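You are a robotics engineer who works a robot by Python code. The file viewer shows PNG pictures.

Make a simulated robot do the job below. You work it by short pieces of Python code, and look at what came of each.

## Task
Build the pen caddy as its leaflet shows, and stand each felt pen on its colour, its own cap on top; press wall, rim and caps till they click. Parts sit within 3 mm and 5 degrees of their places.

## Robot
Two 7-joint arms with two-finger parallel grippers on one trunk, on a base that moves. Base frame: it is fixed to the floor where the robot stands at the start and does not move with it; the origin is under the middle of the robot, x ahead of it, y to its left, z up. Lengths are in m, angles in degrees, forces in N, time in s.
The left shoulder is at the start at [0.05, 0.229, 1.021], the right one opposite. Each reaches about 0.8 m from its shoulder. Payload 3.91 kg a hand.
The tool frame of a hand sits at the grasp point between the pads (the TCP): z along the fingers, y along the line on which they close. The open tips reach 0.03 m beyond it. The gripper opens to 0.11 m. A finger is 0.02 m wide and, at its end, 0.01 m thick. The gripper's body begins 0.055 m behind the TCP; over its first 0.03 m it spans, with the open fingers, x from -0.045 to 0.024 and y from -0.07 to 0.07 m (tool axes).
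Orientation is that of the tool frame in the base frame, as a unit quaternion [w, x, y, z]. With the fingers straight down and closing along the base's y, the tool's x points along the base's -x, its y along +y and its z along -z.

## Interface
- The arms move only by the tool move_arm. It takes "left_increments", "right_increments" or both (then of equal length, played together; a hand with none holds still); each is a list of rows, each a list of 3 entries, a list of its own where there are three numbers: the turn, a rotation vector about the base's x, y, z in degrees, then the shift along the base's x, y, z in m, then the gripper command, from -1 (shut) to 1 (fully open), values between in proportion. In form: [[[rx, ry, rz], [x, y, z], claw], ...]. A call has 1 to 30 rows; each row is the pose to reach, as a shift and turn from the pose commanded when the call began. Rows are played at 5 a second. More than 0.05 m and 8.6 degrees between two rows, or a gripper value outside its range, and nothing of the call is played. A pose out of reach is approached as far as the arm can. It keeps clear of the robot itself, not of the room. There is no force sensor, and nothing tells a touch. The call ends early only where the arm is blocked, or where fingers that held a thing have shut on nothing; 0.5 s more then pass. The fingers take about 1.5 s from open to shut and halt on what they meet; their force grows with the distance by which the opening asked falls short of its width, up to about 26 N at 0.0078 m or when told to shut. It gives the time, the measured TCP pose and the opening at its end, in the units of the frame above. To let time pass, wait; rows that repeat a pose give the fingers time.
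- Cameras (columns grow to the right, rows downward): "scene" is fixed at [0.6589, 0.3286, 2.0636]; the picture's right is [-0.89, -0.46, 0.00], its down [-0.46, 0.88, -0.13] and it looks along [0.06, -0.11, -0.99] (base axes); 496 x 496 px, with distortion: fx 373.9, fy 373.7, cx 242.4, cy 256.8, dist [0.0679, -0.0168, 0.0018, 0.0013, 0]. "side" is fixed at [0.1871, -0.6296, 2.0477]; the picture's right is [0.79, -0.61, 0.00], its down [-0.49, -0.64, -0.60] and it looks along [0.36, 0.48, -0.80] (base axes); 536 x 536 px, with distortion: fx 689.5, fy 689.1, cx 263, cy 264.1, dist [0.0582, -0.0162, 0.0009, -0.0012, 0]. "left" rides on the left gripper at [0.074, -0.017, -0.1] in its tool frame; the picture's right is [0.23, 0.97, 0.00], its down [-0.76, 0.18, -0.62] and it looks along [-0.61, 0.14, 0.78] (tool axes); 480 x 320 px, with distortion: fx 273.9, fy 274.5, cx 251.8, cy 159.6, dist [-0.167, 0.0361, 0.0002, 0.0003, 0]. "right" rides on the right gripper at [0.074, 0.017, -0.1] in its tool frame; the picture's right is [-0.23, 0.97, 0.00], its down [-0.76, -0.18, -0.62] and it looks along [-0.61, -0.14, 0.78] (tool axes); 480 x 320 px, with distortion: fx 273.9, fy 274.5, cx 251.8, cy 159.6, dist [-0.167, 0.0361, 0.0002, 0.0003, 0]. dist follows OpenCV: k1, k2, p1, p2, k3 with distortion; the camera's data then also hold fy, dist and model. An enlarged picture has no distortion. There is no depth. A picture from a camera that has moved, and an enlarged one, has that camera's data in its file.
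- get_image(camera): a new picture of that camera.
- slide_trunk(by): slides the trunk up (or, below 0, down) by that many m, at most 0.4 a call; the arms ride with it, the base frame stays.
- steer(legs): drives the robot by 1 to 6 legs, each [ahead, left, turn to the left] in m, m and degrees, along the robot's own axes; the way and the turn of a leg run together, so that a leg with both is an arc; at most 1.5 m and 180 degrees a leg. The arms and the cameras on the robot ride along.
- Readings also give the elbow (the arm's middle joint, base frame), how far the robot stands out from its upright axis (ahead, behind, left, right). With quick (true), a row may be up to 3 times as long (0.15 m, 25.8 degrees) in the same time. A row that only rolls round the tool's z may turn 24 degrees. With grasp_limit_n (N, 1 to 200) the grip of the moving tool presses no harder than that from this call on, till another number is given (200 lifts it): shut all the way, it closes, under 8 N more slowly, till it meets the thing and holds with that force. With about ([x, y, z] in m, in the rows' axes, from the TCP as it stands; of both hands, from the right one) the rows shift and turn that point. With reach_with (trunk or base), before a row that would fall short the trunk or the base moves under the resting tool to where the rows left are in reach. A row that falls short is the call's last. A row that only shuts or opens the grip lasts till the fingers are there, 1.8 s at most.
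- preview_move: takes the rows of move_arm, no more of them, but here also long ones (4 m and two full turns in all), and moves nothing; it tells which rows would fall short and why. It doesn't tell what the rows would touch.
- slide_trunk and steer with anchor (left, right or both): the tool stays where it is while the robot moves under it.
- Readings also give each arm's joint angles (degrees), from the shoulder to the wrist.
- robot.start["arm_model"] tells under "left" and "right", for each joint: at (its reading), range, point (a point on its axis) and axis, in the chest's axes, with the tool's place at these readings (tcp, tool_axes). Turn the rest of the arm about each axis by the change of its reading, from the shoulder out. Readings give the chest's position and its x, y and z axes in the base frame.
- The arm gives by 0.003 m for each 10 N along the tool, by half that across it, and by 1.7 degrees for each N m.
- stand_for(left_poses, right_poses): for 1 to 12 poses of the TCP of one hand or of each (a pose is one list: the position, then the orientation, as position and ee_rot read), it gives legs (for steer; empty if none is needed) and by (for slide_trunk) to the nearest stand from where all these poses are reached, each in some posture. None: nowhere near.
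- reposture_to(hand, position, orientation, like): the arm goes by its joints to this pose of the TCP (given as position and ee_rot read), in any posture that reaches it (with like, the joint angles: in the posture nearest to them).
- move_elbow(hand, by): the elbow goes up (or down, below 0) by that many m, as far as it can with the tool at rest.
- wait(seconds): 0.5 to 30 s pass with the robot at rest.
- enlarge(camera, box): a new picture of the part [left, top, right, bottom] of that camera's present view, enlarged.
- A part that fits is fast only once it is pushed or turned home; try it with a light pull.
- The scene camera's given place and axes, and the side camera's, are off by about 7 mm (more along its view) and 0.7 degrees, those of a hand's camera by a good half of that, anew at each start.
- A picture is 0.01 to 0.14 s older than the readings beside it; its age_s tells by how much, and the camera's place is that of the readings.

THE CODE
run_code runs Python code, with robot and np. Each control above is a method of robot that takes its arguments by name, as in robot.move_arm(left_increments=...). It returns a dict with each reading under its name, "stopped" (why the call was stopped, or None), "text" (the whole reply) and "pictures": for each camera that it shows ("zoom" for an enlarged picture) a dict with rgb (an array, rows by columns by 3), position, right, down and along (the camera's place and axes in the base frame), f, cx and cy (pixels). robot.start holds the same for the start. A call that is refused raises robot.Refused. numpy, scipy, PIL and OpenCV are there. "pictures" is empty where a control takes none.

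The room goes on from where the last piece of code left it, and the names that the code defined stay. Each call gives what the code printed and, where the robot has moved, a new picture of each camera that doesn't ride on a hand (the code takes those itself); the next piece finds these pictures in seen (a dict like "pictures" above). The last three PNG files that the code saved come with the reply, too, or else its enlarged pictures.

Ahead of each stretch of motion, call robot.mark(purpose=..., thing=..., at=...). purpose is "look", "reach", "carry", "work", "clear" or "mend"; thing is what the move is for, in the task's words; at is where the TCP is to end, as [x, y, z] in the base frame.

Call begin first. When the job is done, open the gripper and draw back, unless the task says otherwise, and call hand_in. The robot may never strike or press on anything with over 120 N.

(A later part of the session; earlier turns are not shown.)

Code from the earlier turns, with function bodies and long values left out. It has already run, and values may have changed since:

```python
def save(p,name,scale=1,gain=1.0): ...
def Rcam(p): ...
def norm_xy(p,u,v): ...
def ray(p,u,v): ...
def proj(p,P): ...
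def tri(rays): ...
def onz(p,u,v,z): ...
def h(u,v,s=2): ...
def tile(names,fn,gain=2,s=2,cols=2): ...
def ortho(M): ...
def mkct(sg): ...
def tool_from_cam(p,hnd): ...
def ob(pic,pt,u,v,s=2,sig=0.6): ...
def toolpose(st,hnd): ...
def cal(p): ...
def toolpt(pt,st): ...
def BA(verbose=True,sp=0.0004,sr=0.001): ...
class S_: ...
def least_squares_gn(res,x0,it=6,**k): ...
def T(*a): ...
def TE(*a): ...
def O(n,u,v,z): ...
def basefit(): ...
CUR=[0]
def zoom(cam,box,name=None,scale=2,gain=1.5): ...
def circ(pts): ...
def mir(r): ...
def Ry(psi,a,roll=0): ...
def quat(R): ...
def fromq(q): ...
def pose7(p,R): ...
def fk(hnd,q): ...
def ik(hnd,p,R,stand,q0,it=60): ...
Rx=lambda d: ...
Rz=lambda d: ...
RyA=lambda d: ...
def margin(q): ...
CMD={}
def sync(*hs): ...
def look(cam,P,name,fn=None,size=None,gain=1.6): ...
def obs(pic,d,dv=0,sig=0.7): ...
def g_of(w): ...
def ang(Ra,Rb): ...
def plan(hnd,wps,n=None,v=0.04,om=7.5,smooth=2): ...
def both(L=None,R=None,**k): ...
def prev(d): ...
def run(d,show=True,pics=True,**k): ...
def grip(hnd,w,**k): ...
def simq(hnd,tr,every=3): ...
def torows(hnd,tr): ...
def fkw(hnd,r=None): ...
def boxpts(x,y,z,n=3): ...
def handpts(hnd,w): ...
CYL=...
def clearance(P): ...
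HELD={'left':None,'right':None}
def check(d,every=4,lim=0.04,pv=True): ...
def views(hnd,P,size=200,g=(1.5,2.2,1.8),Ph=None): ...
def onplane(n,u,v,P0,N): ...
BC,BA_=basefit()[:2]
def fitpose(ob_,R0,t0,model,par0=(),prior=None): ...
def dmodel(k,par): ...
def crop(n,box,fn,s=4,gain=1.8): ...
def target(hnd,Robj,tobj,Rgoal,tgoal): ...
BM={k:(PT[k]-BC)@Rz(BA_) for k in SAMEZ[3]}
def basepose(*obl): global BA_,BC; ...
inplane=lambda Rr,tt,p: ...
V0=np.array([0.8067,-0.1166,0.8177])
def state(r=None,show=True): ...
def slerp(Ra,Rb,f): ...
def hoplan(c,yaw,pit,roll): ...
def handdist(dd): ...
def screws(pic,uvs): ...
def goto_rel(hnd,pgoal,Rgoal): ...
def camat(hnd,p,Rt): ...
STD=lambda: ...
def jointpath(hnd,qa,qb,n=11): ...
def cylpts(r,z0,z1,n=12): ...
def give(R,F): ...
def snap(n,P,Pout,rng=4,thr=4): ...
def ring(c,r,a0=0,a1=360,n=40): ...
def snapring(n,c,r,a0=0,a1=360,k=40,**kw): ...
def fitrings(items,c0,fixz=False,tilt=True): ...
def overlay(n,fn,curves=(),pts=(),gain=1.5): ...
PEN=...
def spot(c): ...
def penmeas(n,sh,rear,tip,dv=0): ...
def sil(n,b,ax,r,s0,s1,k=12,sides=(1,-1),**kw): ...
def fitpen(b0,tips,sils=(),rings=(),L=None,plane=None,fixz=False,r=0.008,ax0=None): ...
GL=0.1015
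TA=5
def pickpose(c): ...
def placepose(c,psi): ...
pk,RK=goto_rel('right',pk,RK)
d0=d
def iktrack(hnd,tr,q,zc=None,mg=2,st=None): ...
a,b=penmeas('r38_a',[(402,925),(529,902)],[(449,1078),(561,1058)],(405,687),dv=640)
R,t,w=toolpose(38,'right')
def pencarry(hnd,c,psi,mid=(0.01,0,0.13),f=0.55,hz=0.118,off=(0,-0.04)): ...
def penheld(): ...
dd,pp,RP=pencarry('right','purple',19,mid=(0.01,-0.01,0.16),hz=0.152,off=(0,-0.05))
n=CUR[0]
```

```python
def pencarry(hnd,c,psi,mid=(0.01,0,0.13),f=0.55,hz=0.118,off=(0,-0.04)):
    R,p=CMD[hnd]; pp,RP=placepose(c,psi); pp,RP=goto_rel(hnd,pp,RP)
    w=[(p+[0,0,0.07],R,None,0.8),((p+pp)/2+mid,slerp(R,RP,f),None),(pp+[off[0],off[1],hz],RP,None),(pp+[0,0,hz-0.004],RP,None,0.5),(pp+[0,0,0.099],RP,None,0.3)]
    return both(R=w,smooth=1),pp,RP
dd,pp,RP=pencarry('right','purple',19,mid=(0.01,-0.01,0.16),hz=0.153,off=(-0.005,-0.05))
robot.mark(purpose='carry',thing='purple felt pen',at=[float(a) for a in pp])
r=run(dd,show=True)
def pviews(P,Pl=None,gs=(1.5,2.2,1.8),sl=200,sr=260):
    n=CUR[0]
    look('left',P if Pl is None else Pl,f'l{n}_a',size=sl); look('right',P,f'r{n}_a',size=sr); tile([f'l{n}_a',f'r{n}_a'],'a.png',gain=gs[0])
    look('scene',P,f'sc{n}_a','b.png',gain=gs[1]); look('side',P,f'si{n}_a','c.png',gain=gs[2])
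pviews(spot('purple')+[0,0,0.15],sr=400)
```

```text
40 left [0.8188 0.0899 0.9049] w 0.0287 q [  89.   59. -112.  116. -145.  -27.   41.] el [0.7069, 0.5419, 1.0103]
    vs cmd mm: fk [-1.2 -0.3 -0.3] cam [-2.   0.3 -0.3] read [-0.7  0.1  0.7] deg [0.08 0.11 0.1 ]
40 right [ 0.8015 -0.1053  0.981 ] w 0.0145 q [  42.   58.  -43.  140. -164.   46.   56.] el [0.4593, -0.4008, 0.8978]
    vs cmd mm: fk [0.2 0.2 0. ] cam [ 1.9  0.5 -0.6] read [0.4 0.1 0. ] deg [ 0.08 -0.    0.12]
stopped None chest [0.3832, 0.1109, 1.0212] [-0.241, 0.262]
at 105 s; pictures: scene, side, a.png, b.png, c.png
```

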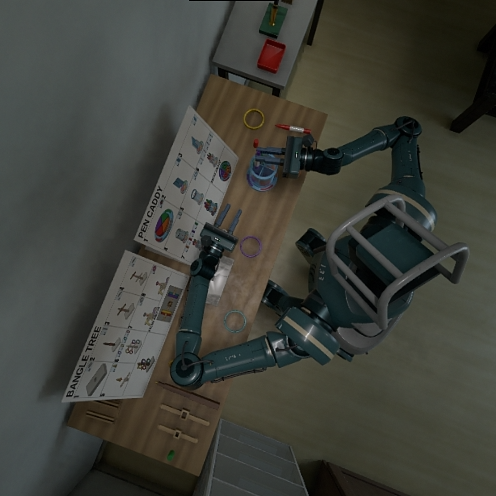

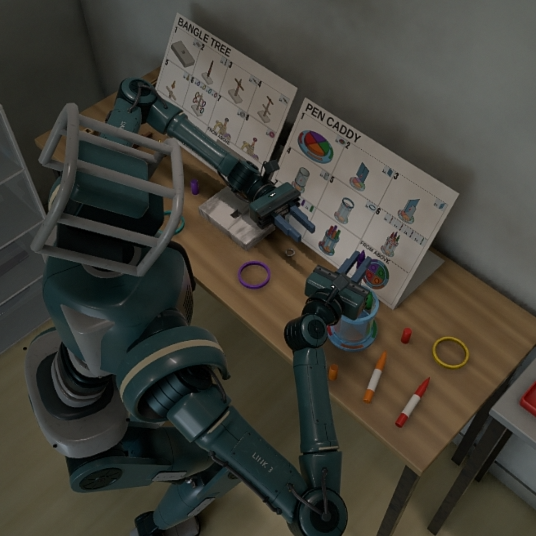

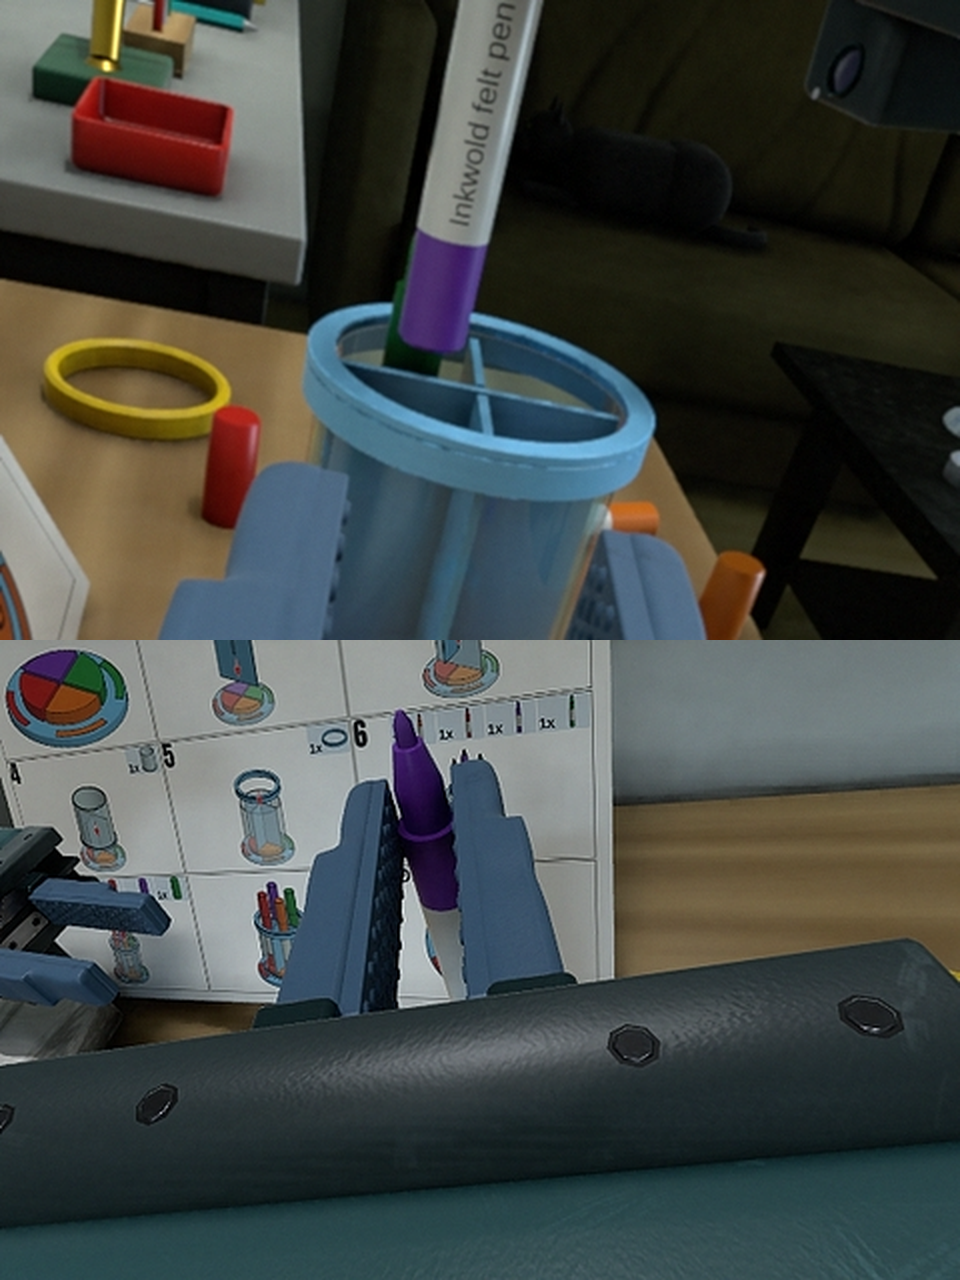

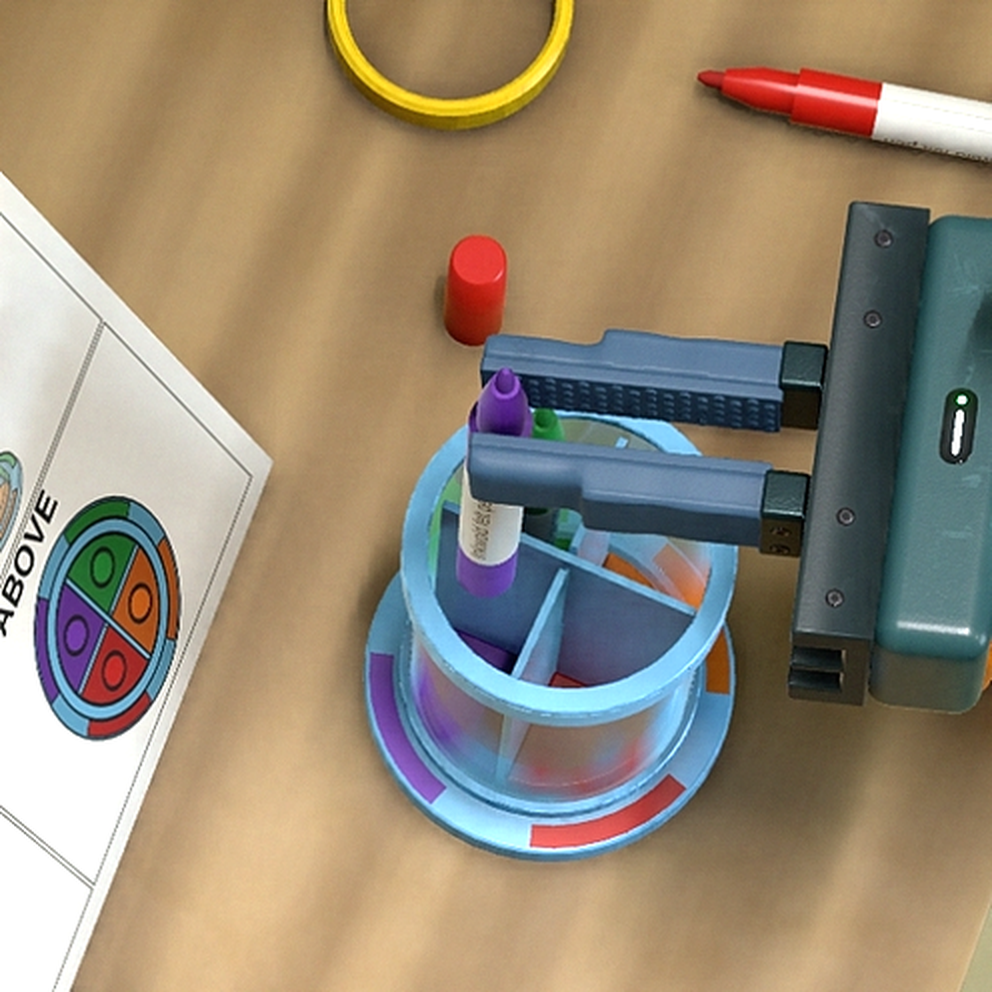

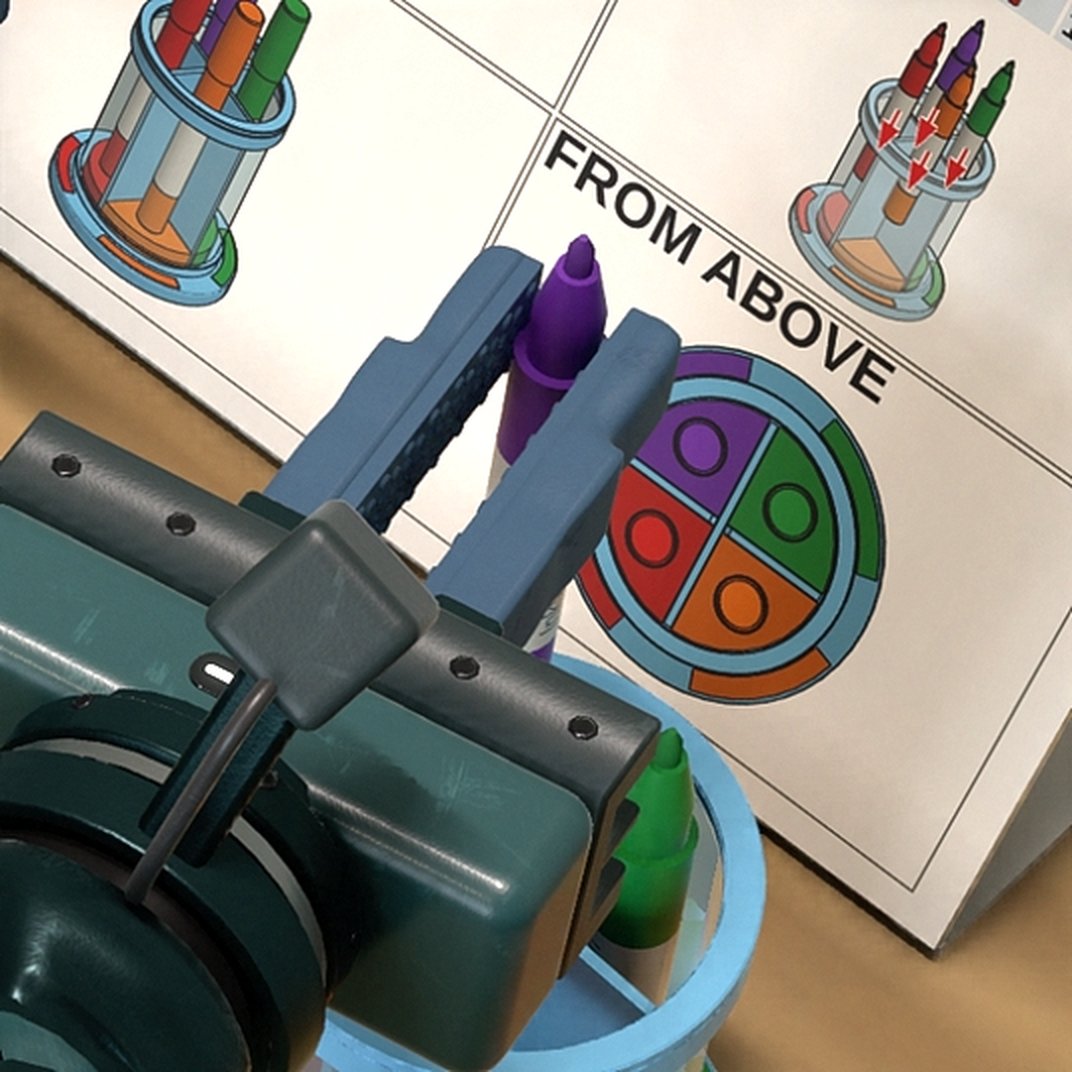

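```python
tips=[('sc40_a',507,371),('si40_a',584,237),('r40_a',401,711-640)]
print(TE(*tips), spot('purple'))
R,t,w=toolpose(40,'right')
b0=spot('purple')+[0,0,0.099]
b,Rp=fitpen(b0,tips,sils=[('l40_a',[(418,228),(490,240),(457,5),(541,5),(400,325),(467,338)]),('sc40_a',[(458,553),(517,556),(462,505),(521,515)]),('si40_a',[(497,462),(488,495),(562,595),(554,645)])],plane=R[:,1])
ax=Rp[:,2]
S1=sil('l40_a',b,ax,0.008,0.028,0.07); S2=sil('sc40_a',b,ax,0.008,0.028,0.065)
b,Rp=fitpen(b0,tips,sils=[('l40_a',S1),('sc40_a',S2),('si40_a',[(497,462),(488,495),(562,595),(554,645)])],plane=R[:,1])
circs=lambda b,Rp:[b+np.array([[0.008*np.cos(a),0.008*np.sin(a),s] for a in np.linspace(0,2*np.pi,40)])@Rp.T for s in(0,0.025,0.073,0.1)]
rimc=lambda:[np.array([[BC[0]+rr*np.cos(a),BC[1]+rr*np.sin(a),0.8657] for a in np.linspace(0,2*np.pi,80)]) for rr in(0.0386,0.0462)]
overlay('l40_a','a.png',circs(b,Rp)+rimc(),S1); overlay('sc40_a','b.png',circs(b,Rp)+rimc(),S2)
```

```text
(array([ 0.824 , -0.0978,  1.0079]), array([0.2, 0.4, 0.4])) [ 0.8231 -0.0986  0.778 ]
bottom [ 0.8226 -0.0968  0.8784] tip [ 0.824  -0.0978  1.0078] tilt [0.42 0.63] sd [0.13 0.11] med res 0.98 tip res 1.8
bottom [ 0.8228 -0.0964  0.8786] tip [ 0.8237 -0.0978  1.0081] tilt [0.63 0.38] sd [0.13 0.11] med res 1.43 tip res 2.3
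at 105 s; pictures: a.png, b.png
```

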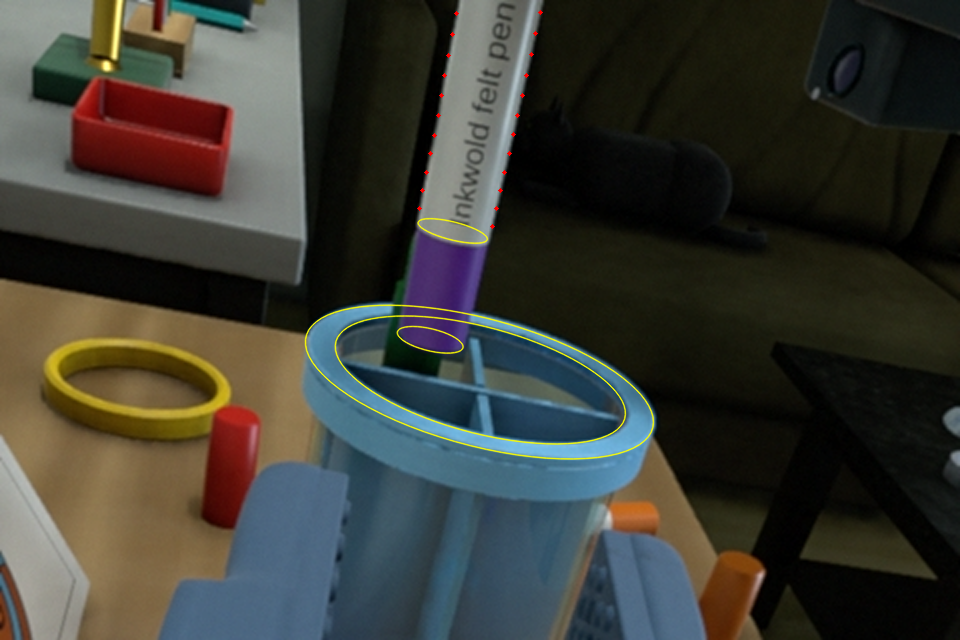

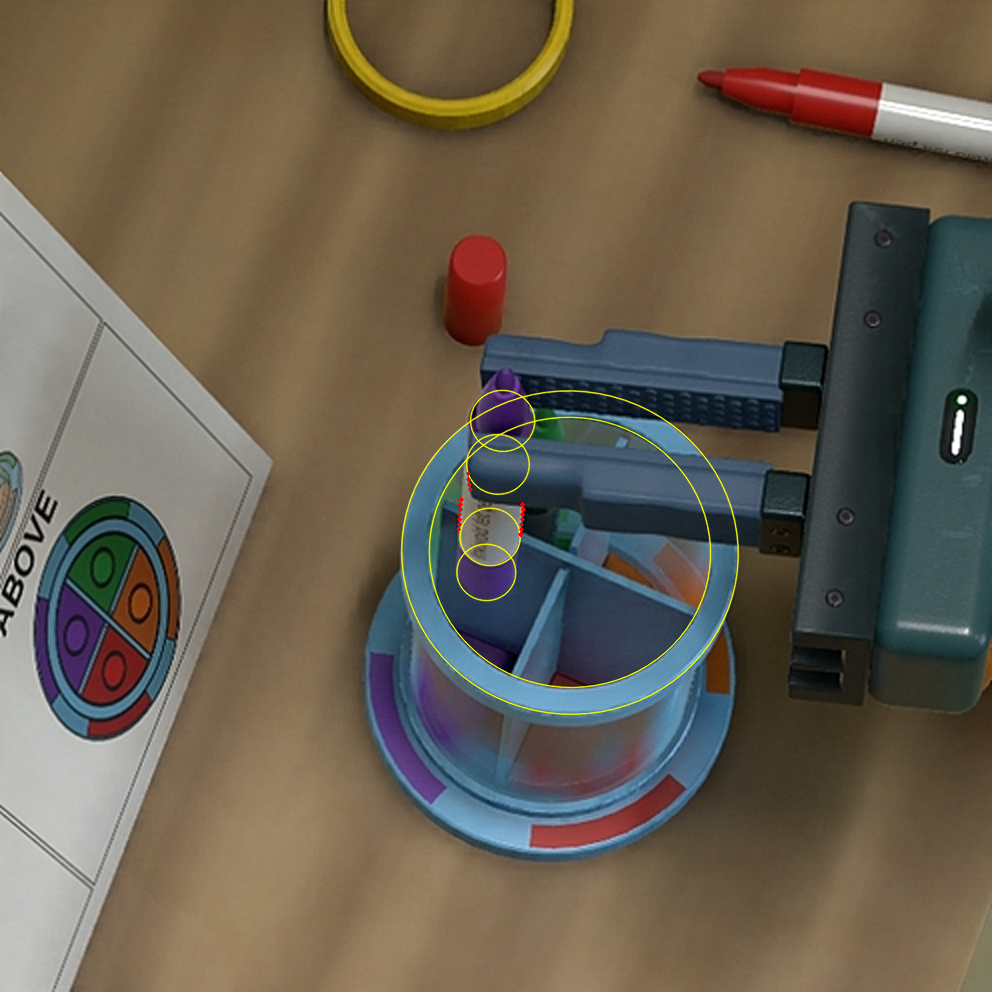

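```python
b,Rp=fitpen(b0,tips,sils=[('l40_a',S1[::3]+[(400,325),(467,338)]),('sc40_a',[(458,553),(517,556)]),('si40_a',[(497,462),(488,495),(562,595),(554,645)])],rings=[('sc40_a',0,[(486,597),(475,594),(498,594)])],plane=R[:,1])
pg,Rg=target('right',Rp,b,np.eye(3),spot('purple'))
d=both(R=[(pg+[0,0,0.09],Rg,None,0.2),(pg+[0,0,0.03],Rg,None,0.3),(pg+[0,0,0.003],Rg,None,0.22)],smooth=1)
cc=CYL.pop('caddy'); check(d,every=3); CYL['caddy']=cc
robot.mark(purpose='carry',thing='purple felt pen',at=[float(a) for a in pg])
r=run(d,show='right')
pviews(spot('purple')+[0,0,0.09],Pl=spot('purple')+[0,0,0.065],sr=300)
```

```text
bottom [ 0.8226 -0.0974  0.8785] tip [ 0.8239 -0.0978  1.008 ] tilt [0.18 0.57] sd [0.1 0.1] med res 0.93 tip res 2.0
right {('held', 'gpen'): (0.0189, 2), ('hand', 'gpen'): (0.0033, 8), ('held', 'table'): (0.02, 10)}
   0 [ 0.8007 -0.106   0.9764] [  37.   56.  -39.  141. -164.   46.   52.] 0.0 el [ 0.454 -0.392  0.883]
   3 [ 0.8003 -0.1066  0.9471] [  22.   47.  -29.  139. -164.   44.   39.] 0.0 el [ 0.433 -0.36   0.827]
   6 [ 0.8003 -0.1066  0.9137] [  12.   41.  -23.  137. -164.   40.   29.] 0.0 el [ 0.408 -0.328  0.79 ]
   9 [ 0.8003 -0.1066  0.8886] [   6.   37.  -22.  135. -163.   36.   23.] 0.0 el [ 0.39  -0.31   0.773]
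   10 [ 0.8003 -0.1066  0.8834] [   5.   37.  -21.  135. -163.   36.   22.] 0.0 el [ 0.387 -0.307  0.771]
11 rows; every row is in reach
41 right [ 0.801  -0.107   0.8832] w 0.0145 q [   5.   36.  -21.  135. -164.   36.   22.] el [0.3888, -0.3045, 0.7694]
    vs cmd mm: fk [ 0.4 -0.6 -0.1] cam [ 2.2  0.2 -0.3] read [-0.2 -0.7 -0.3] deg [-0.01 -0.11 -0.25]
stopped None chest [0.3833, 0.1109, 1.0212] [-0.241, 0.262]
at 108 s; pictures: scene, side, a.png, b.png, c.png
```

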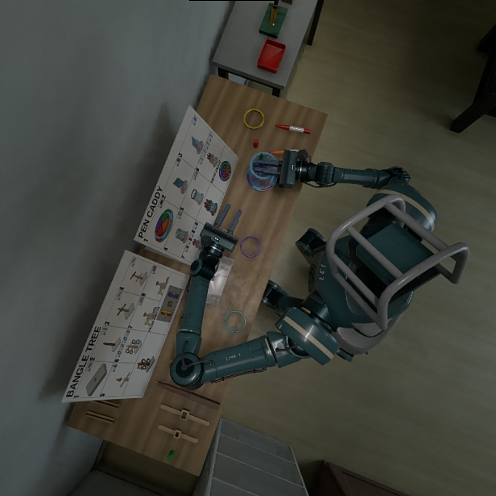

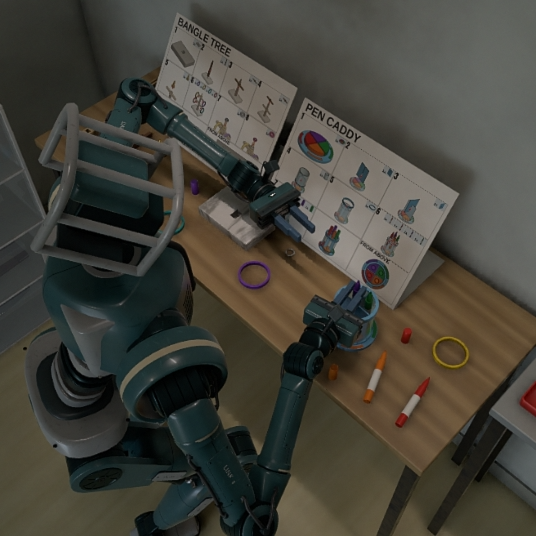

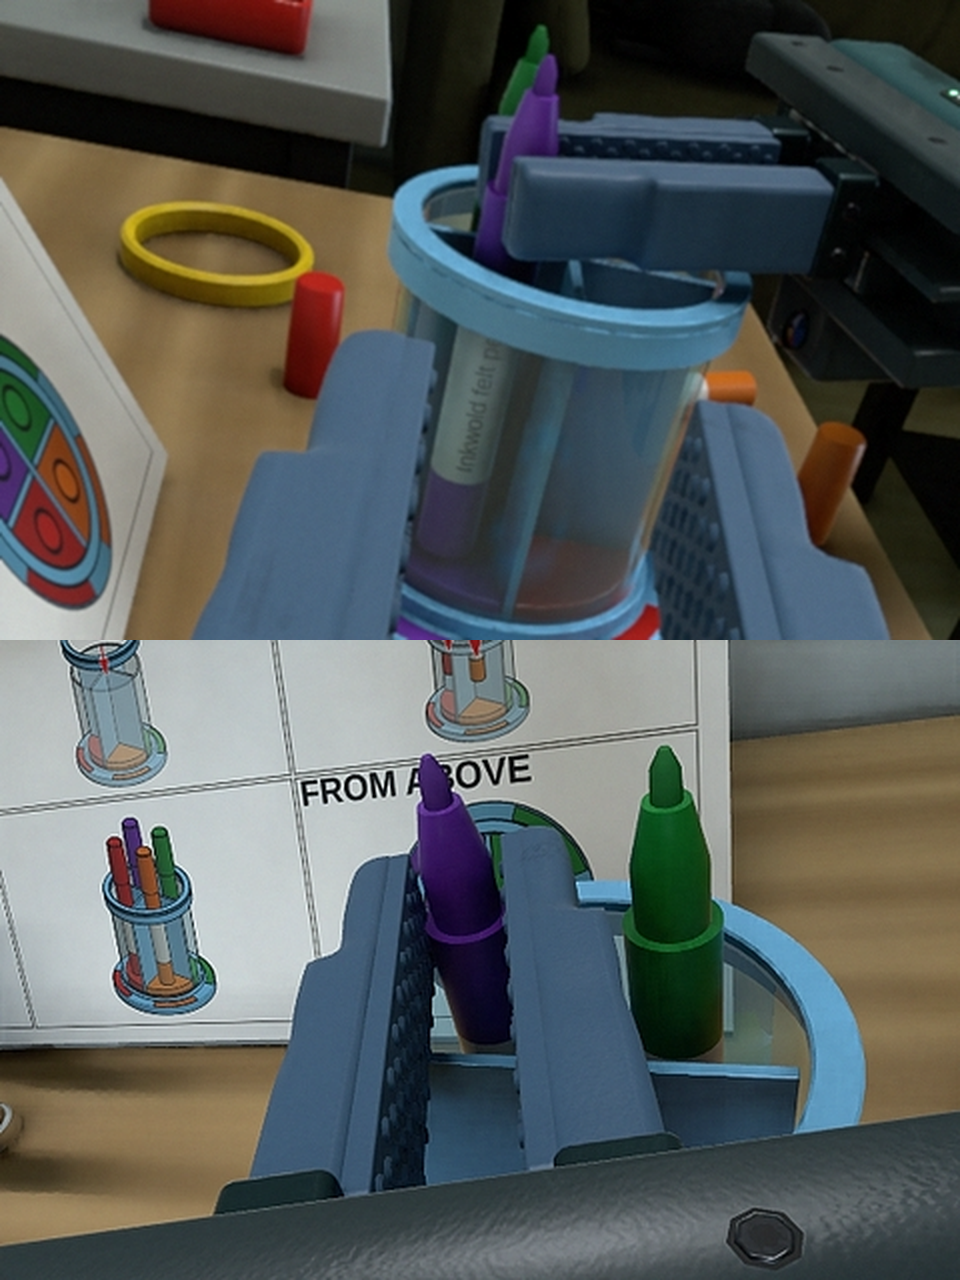

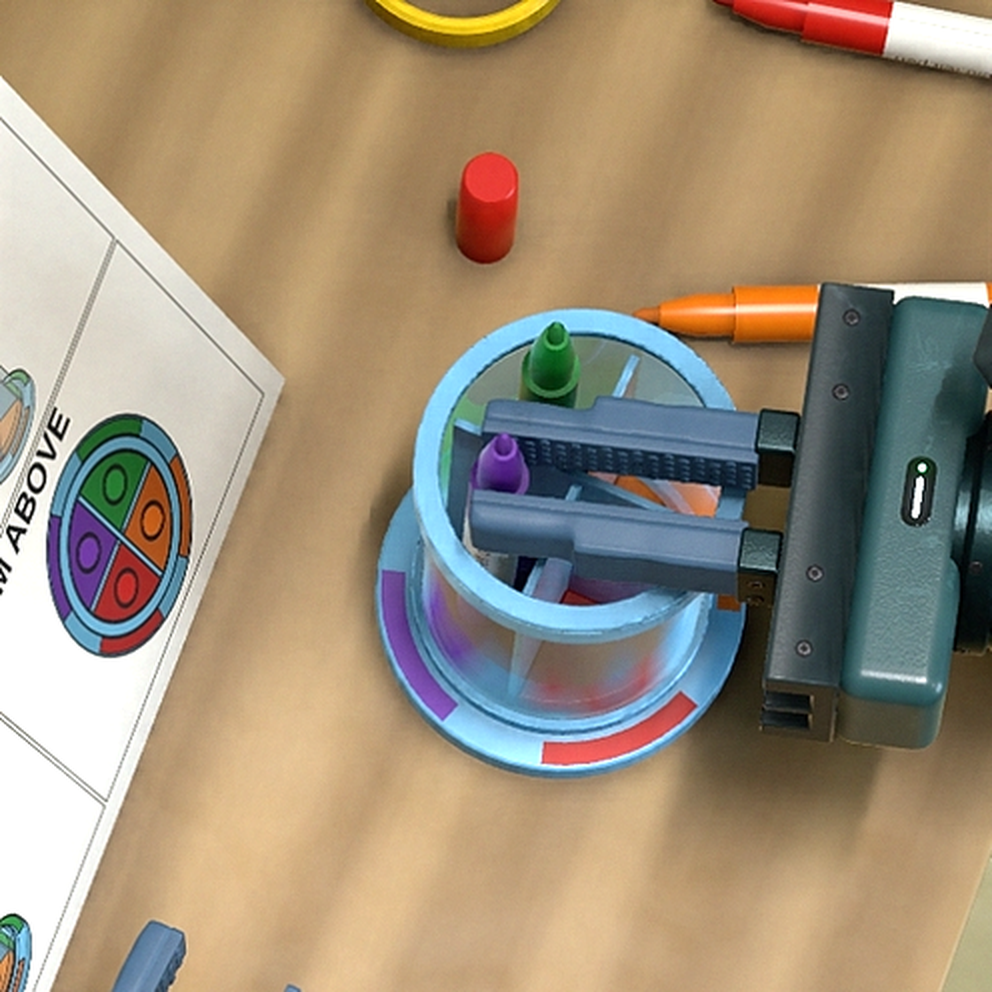

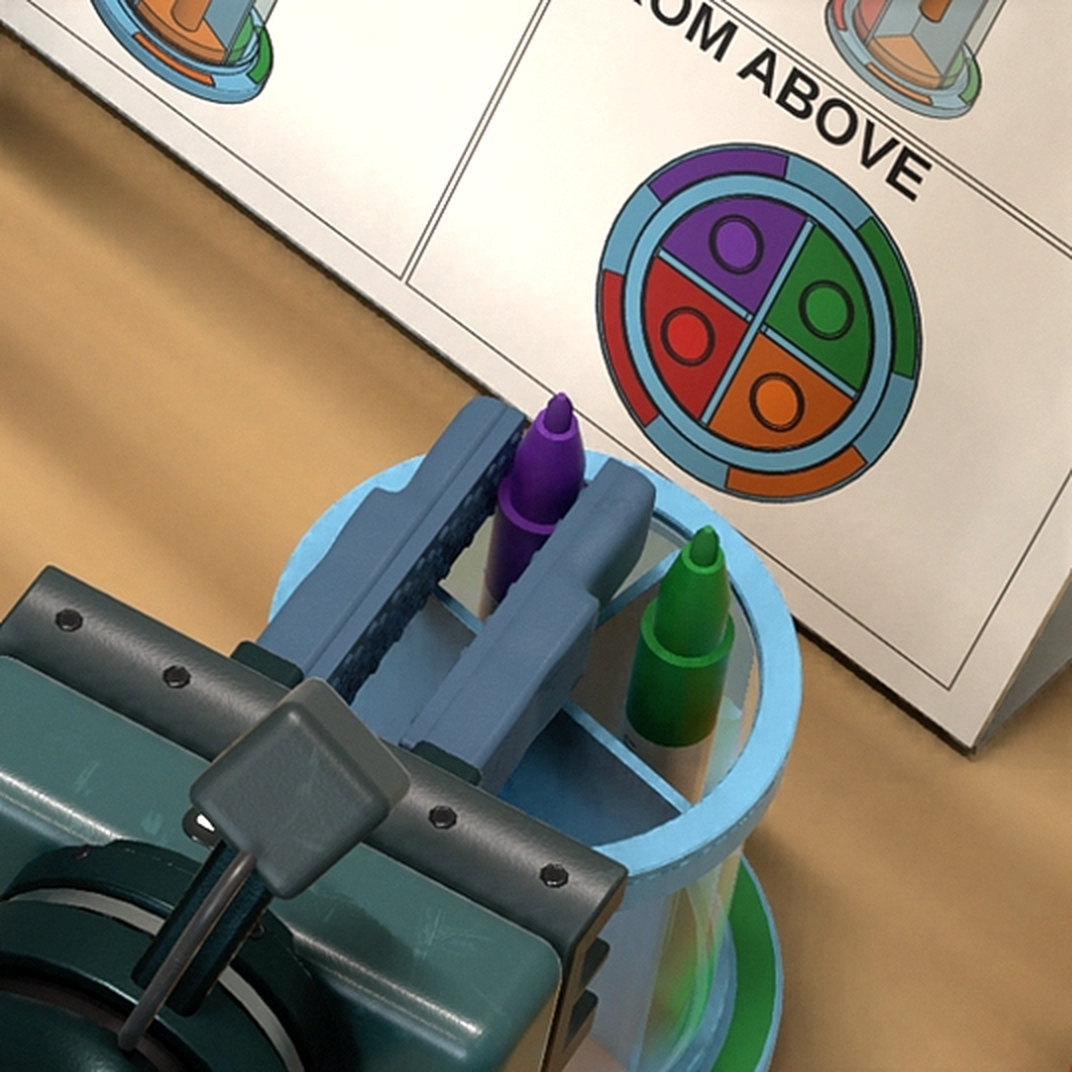

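```python
tips=[('sc41_a',505,437),('si41_a',562,396),('r41_a',428,756-640),('l41_a',551,57)]
print(TE(*tips),TE(*tips[:2]),spot('purple'))
gt=[('sc41_a',557,325),('si41_a',708,528),('r41_a',666,748-640),('l41_a',542,27)]
print(TE(*gt),TE(*gt[:2]))
R,t,w=toolpose(41,'right')
b,Rp=fitpen(spot('purple')+[0,0,0.003],tips,sils=[('l41_a',[(430,472),(488,481),(417,543),(469,551)])],plane=R[:,1])
overlay('l41_a','a.png',circs(spot('purple')+[0,0,0.003],np.eye(3))+rimc())
print(R.T@(TE(*gt)[0]*[1,1,0]+[0,0,0.878]-t))
```

```text
(array([ 0.8232, -0.0992,  0.91  ]), array([0.4, 0.2, 0.4, 0.7])) (array([ 0.8236, -0.099 ,  0.9098]), array([0., 0.])) [ 0.8231 -0.0986  0.778 ]
(array([ 0.8254, -0.1339,  0.9081]), array([0.4, 0.2, 0.4, 0.5])) (array([ 0.8257, -0.1336,  0.908 ]), array([0.1, 0.1]))
bottom [ 0.823  -0.1001  0.7805] tip [ 0.8234 -0.0992  0.91  ] tilt [-0.42  0.17] sd [0.31 0.1 ] med res 0.59 tip res 4.2
[-0.0042  0.0333  0.0148]
at 108 s; pictures: a.png
```

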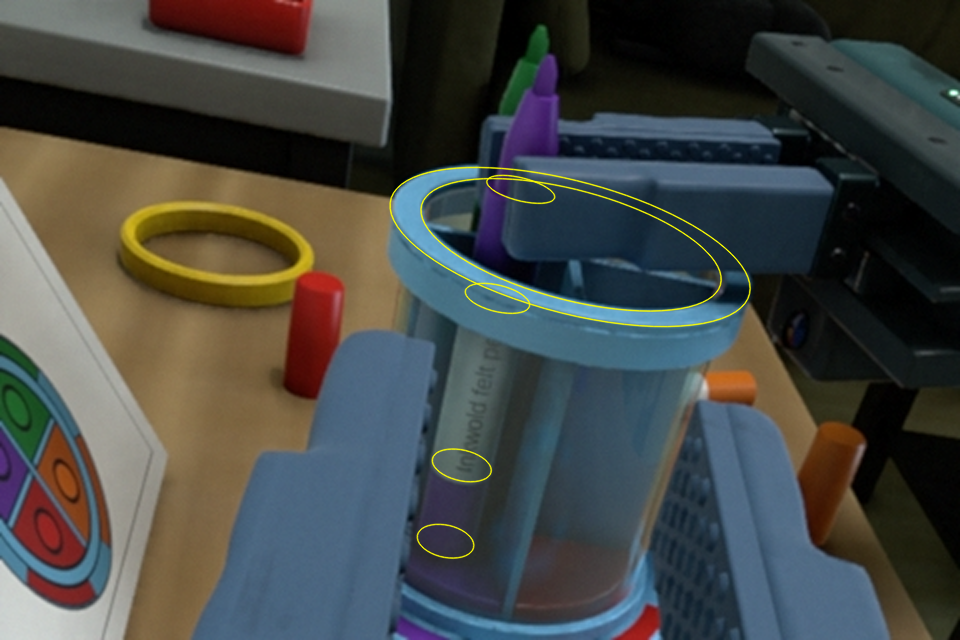

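```python
R,p=CMD['right']; p2=p+[0,0.0005,-0.0022]
r=run({'right':[(p+[0,0.0005,-0.0012],R,-1.0),(p2,R,-1.0),(p2,R,-1.0)]},pics=False)
robot.mark(purpose='clear',thing='purple felt pen',at=[float(a) for a in p2-0.025*R[:,2]+[0,0,0.01]])
r=grip('right',0.021,show='right'); HELD['right']=None
pviews(spot('purple')+[0,0,0.09],Pl=spot('purple')+[0,0,0.065],sr=300)
```

```text
42 right [ 0.8005 -0.1062  0.8821] w 0.0207 q [   4.   34.  -20.  135. -162.   36.   18.] el [0.386, -0.2951, 0.7612]
    vs cmd mm: fk [ 0.  -0.2  1.3] cam [ 0.2  0.4 -0.6] read [ 0.4 -0.6  1. ] deg [ 0.04 -0.13 -0.22]
stopped None chest [0.3828, 0.1119, 1.0194] [-0.241, 0.262]
at 109 s; pictures: scene, side, a.png, b.png, c.png
```

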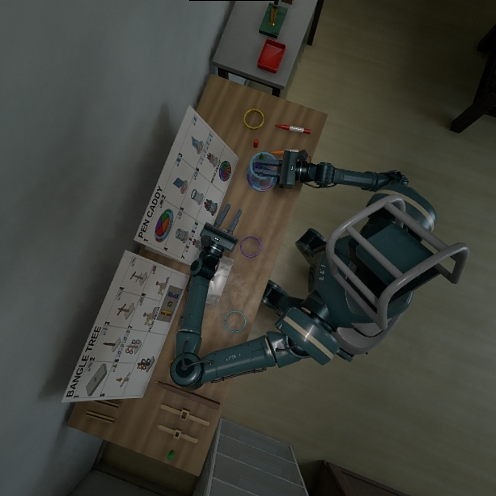

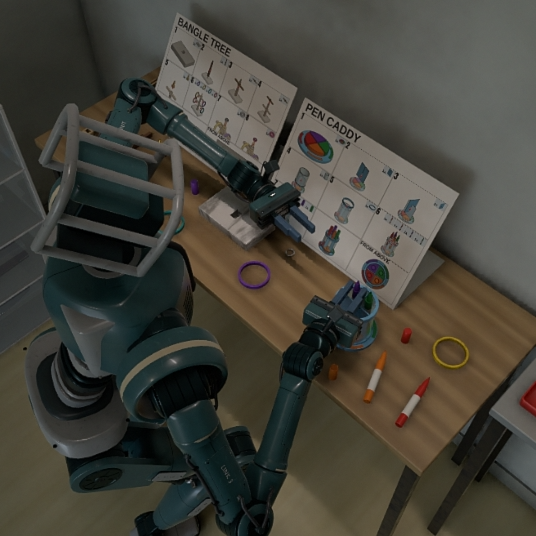

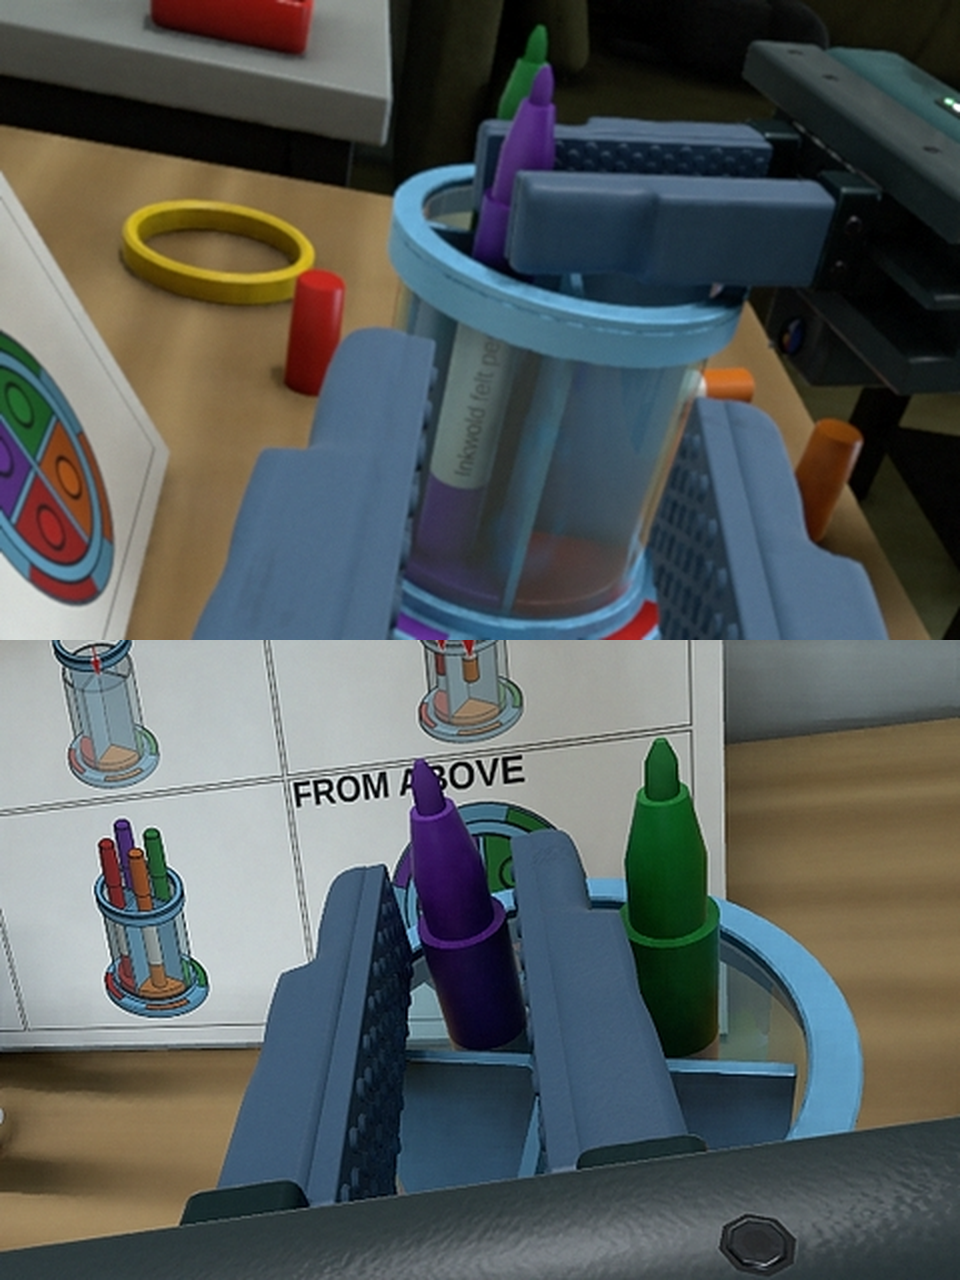

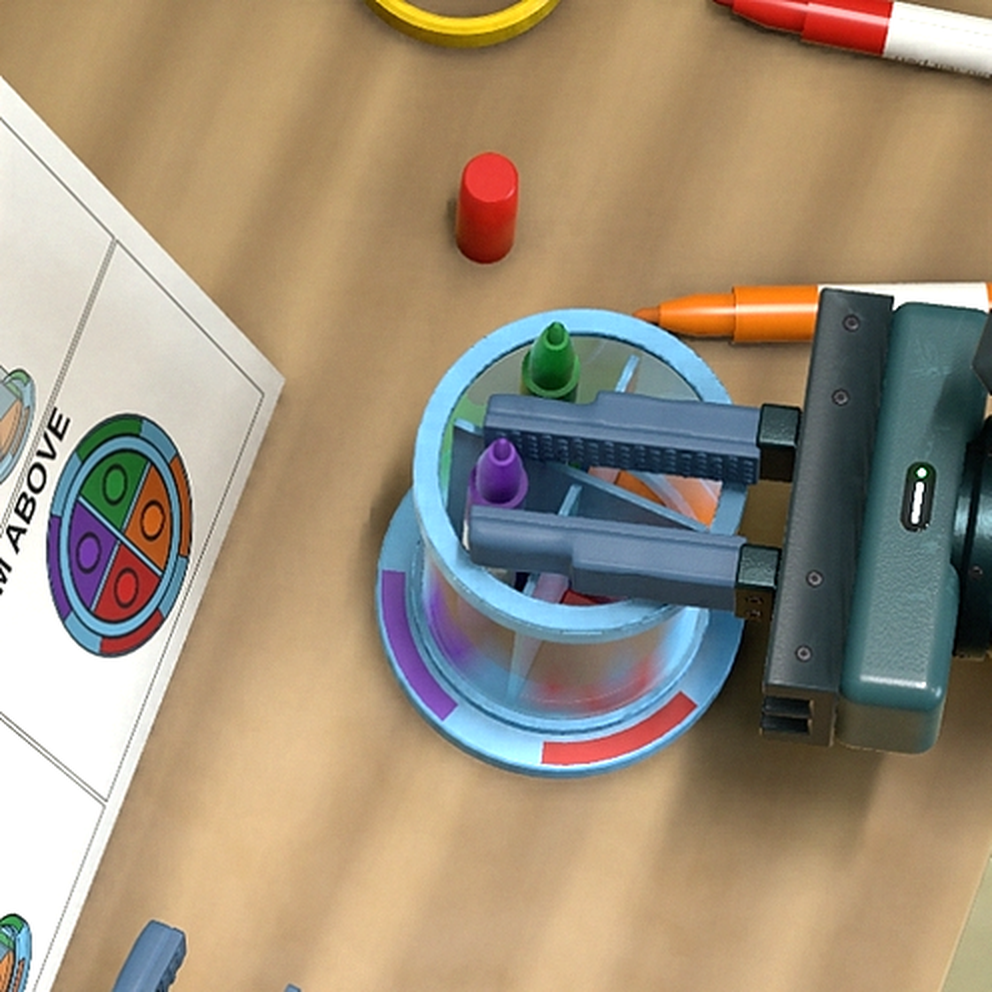

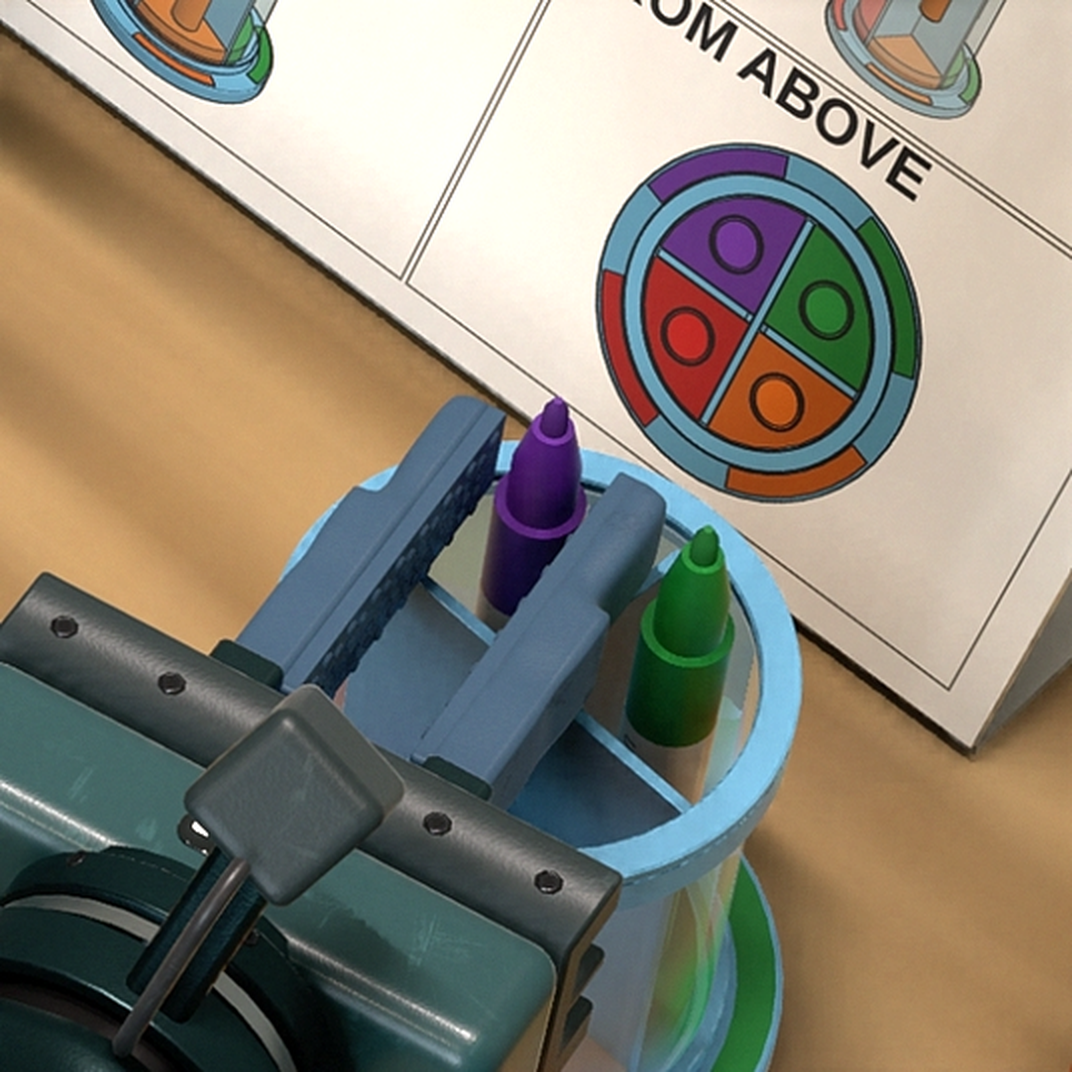

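```python
print(TE(('sc42_a',503,441),('si42_a',559,400)),spot('purple'))
CYL['ppen']=(0.8232,-0.0987,0.008,0.909)
look('side',(PEN['red'][0]+PEN['red'][1])/2,'si42_b','c.png',gain=1.8)
look('scene',(PEN['red'][0]+PEN['orange'][1])/2,'sc42_b','b.png',gain=2)
def topen(c,back=0.028,via=(0.775,-0.19,0.925),f=0.3,pose=None):
    R,p=CMD['right']; pk,RK=pose or pickpose(c)
    w=[(p-back*R[:,2]+[0,0,0.004],R,None,0.3),(p-(back+0.004)*R[:,2]+[0,-0.015,0.025],R,None,0.5),(via,slerp(R,RK,f),0.03),(pk+[0,0,0.06],RK,0.03),(pk+[0,0,0.015],RK,0.03,0.6),(pk,RK,0.03,0.2)]
    return both(R=w,smooth=1),pk,RK
d,pk,RK=topen('red'); check(d,every=2)
```

```text
(array([ 0.8238, -0.0985,  0.9079]), array([0., 0.])) [ 0.8231 -0.0986  0.778 ]
right {('hand', 'gpen'): (0.0055, 0), ('hand', 'caddy'): (0.0043, 0), ('hand', 'ppen'): (0.002, 0), ('hand', 'table'): (0.0009, 20)}
   0 [ 0.7936 -0.1084  0.8828] [   3.   35.  -19.  136. -161.   36.   18.] 0.0 el [ 0.377 -0.299  0.765]
   2 [ 0.7757 -0.1178  0.8914] [  -1.   38.  -15.  140. -160.   36.   19.] 0.0 el [ 0.36  -0.311  0.775]
   4 [ 0.7714 -0.1425  0.9109] [   4.   47.  -11.  142. -150.   43.   23.] 0.0 el [ 0.369 -0.348  0.808]
   6 [ 0.7737 -0.1738  0.9205] [  16.   57.  -11.  139. -131.   57.   24.] 0.0 el [ 0.395 -0.39   0.862]
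   8 [ 0.7809 -0.2036  0.9166] [  31.   60.  -17.  132. -117.   71.   20.] 0.0 el [ 0.425 -0.403  0.893]
   10 [ 0.793  -0.2317  0.8997] [  43.   57.  -25.  121. -111.   85.   16.] 0.0 el [ 0.461 -0.4    0.903]
   12 [ 0.8051 -0.2598  0.8827] [  52.   52.  -33.  108. -110.   99.   11.] 0.0 el [ 0.499 -0.39   0.913]
   14 [ 0.8172 -0.2879  0.8657] [  60.   46.  -40.   94. -111.  110.    5.] 0.0 el [ 0.536 -0.376  0.925]
   16 [ 0.8263 -0.3089  0.8412] [  66.   43.  -50.   81. -111.  113.    0.] 0.0 el [ 0.558 -0.366  0.939]
   18 [ 0.8273 -0.3112  0.8056] [  64.   43.  -52.   79. -113.  110.   -1.] 0.0 el [ 0.556 -0.364  0.927]
   20 [ 0.8273 -0.3112  0.7916] [  62.   43.  -52.   79. -114.  108.   -1.] 0.0 el [ 0.554 -0.363  0.922]
21 rows; every row is in reach
at 109 s; pictures: scene, side, c.png, b.png
```

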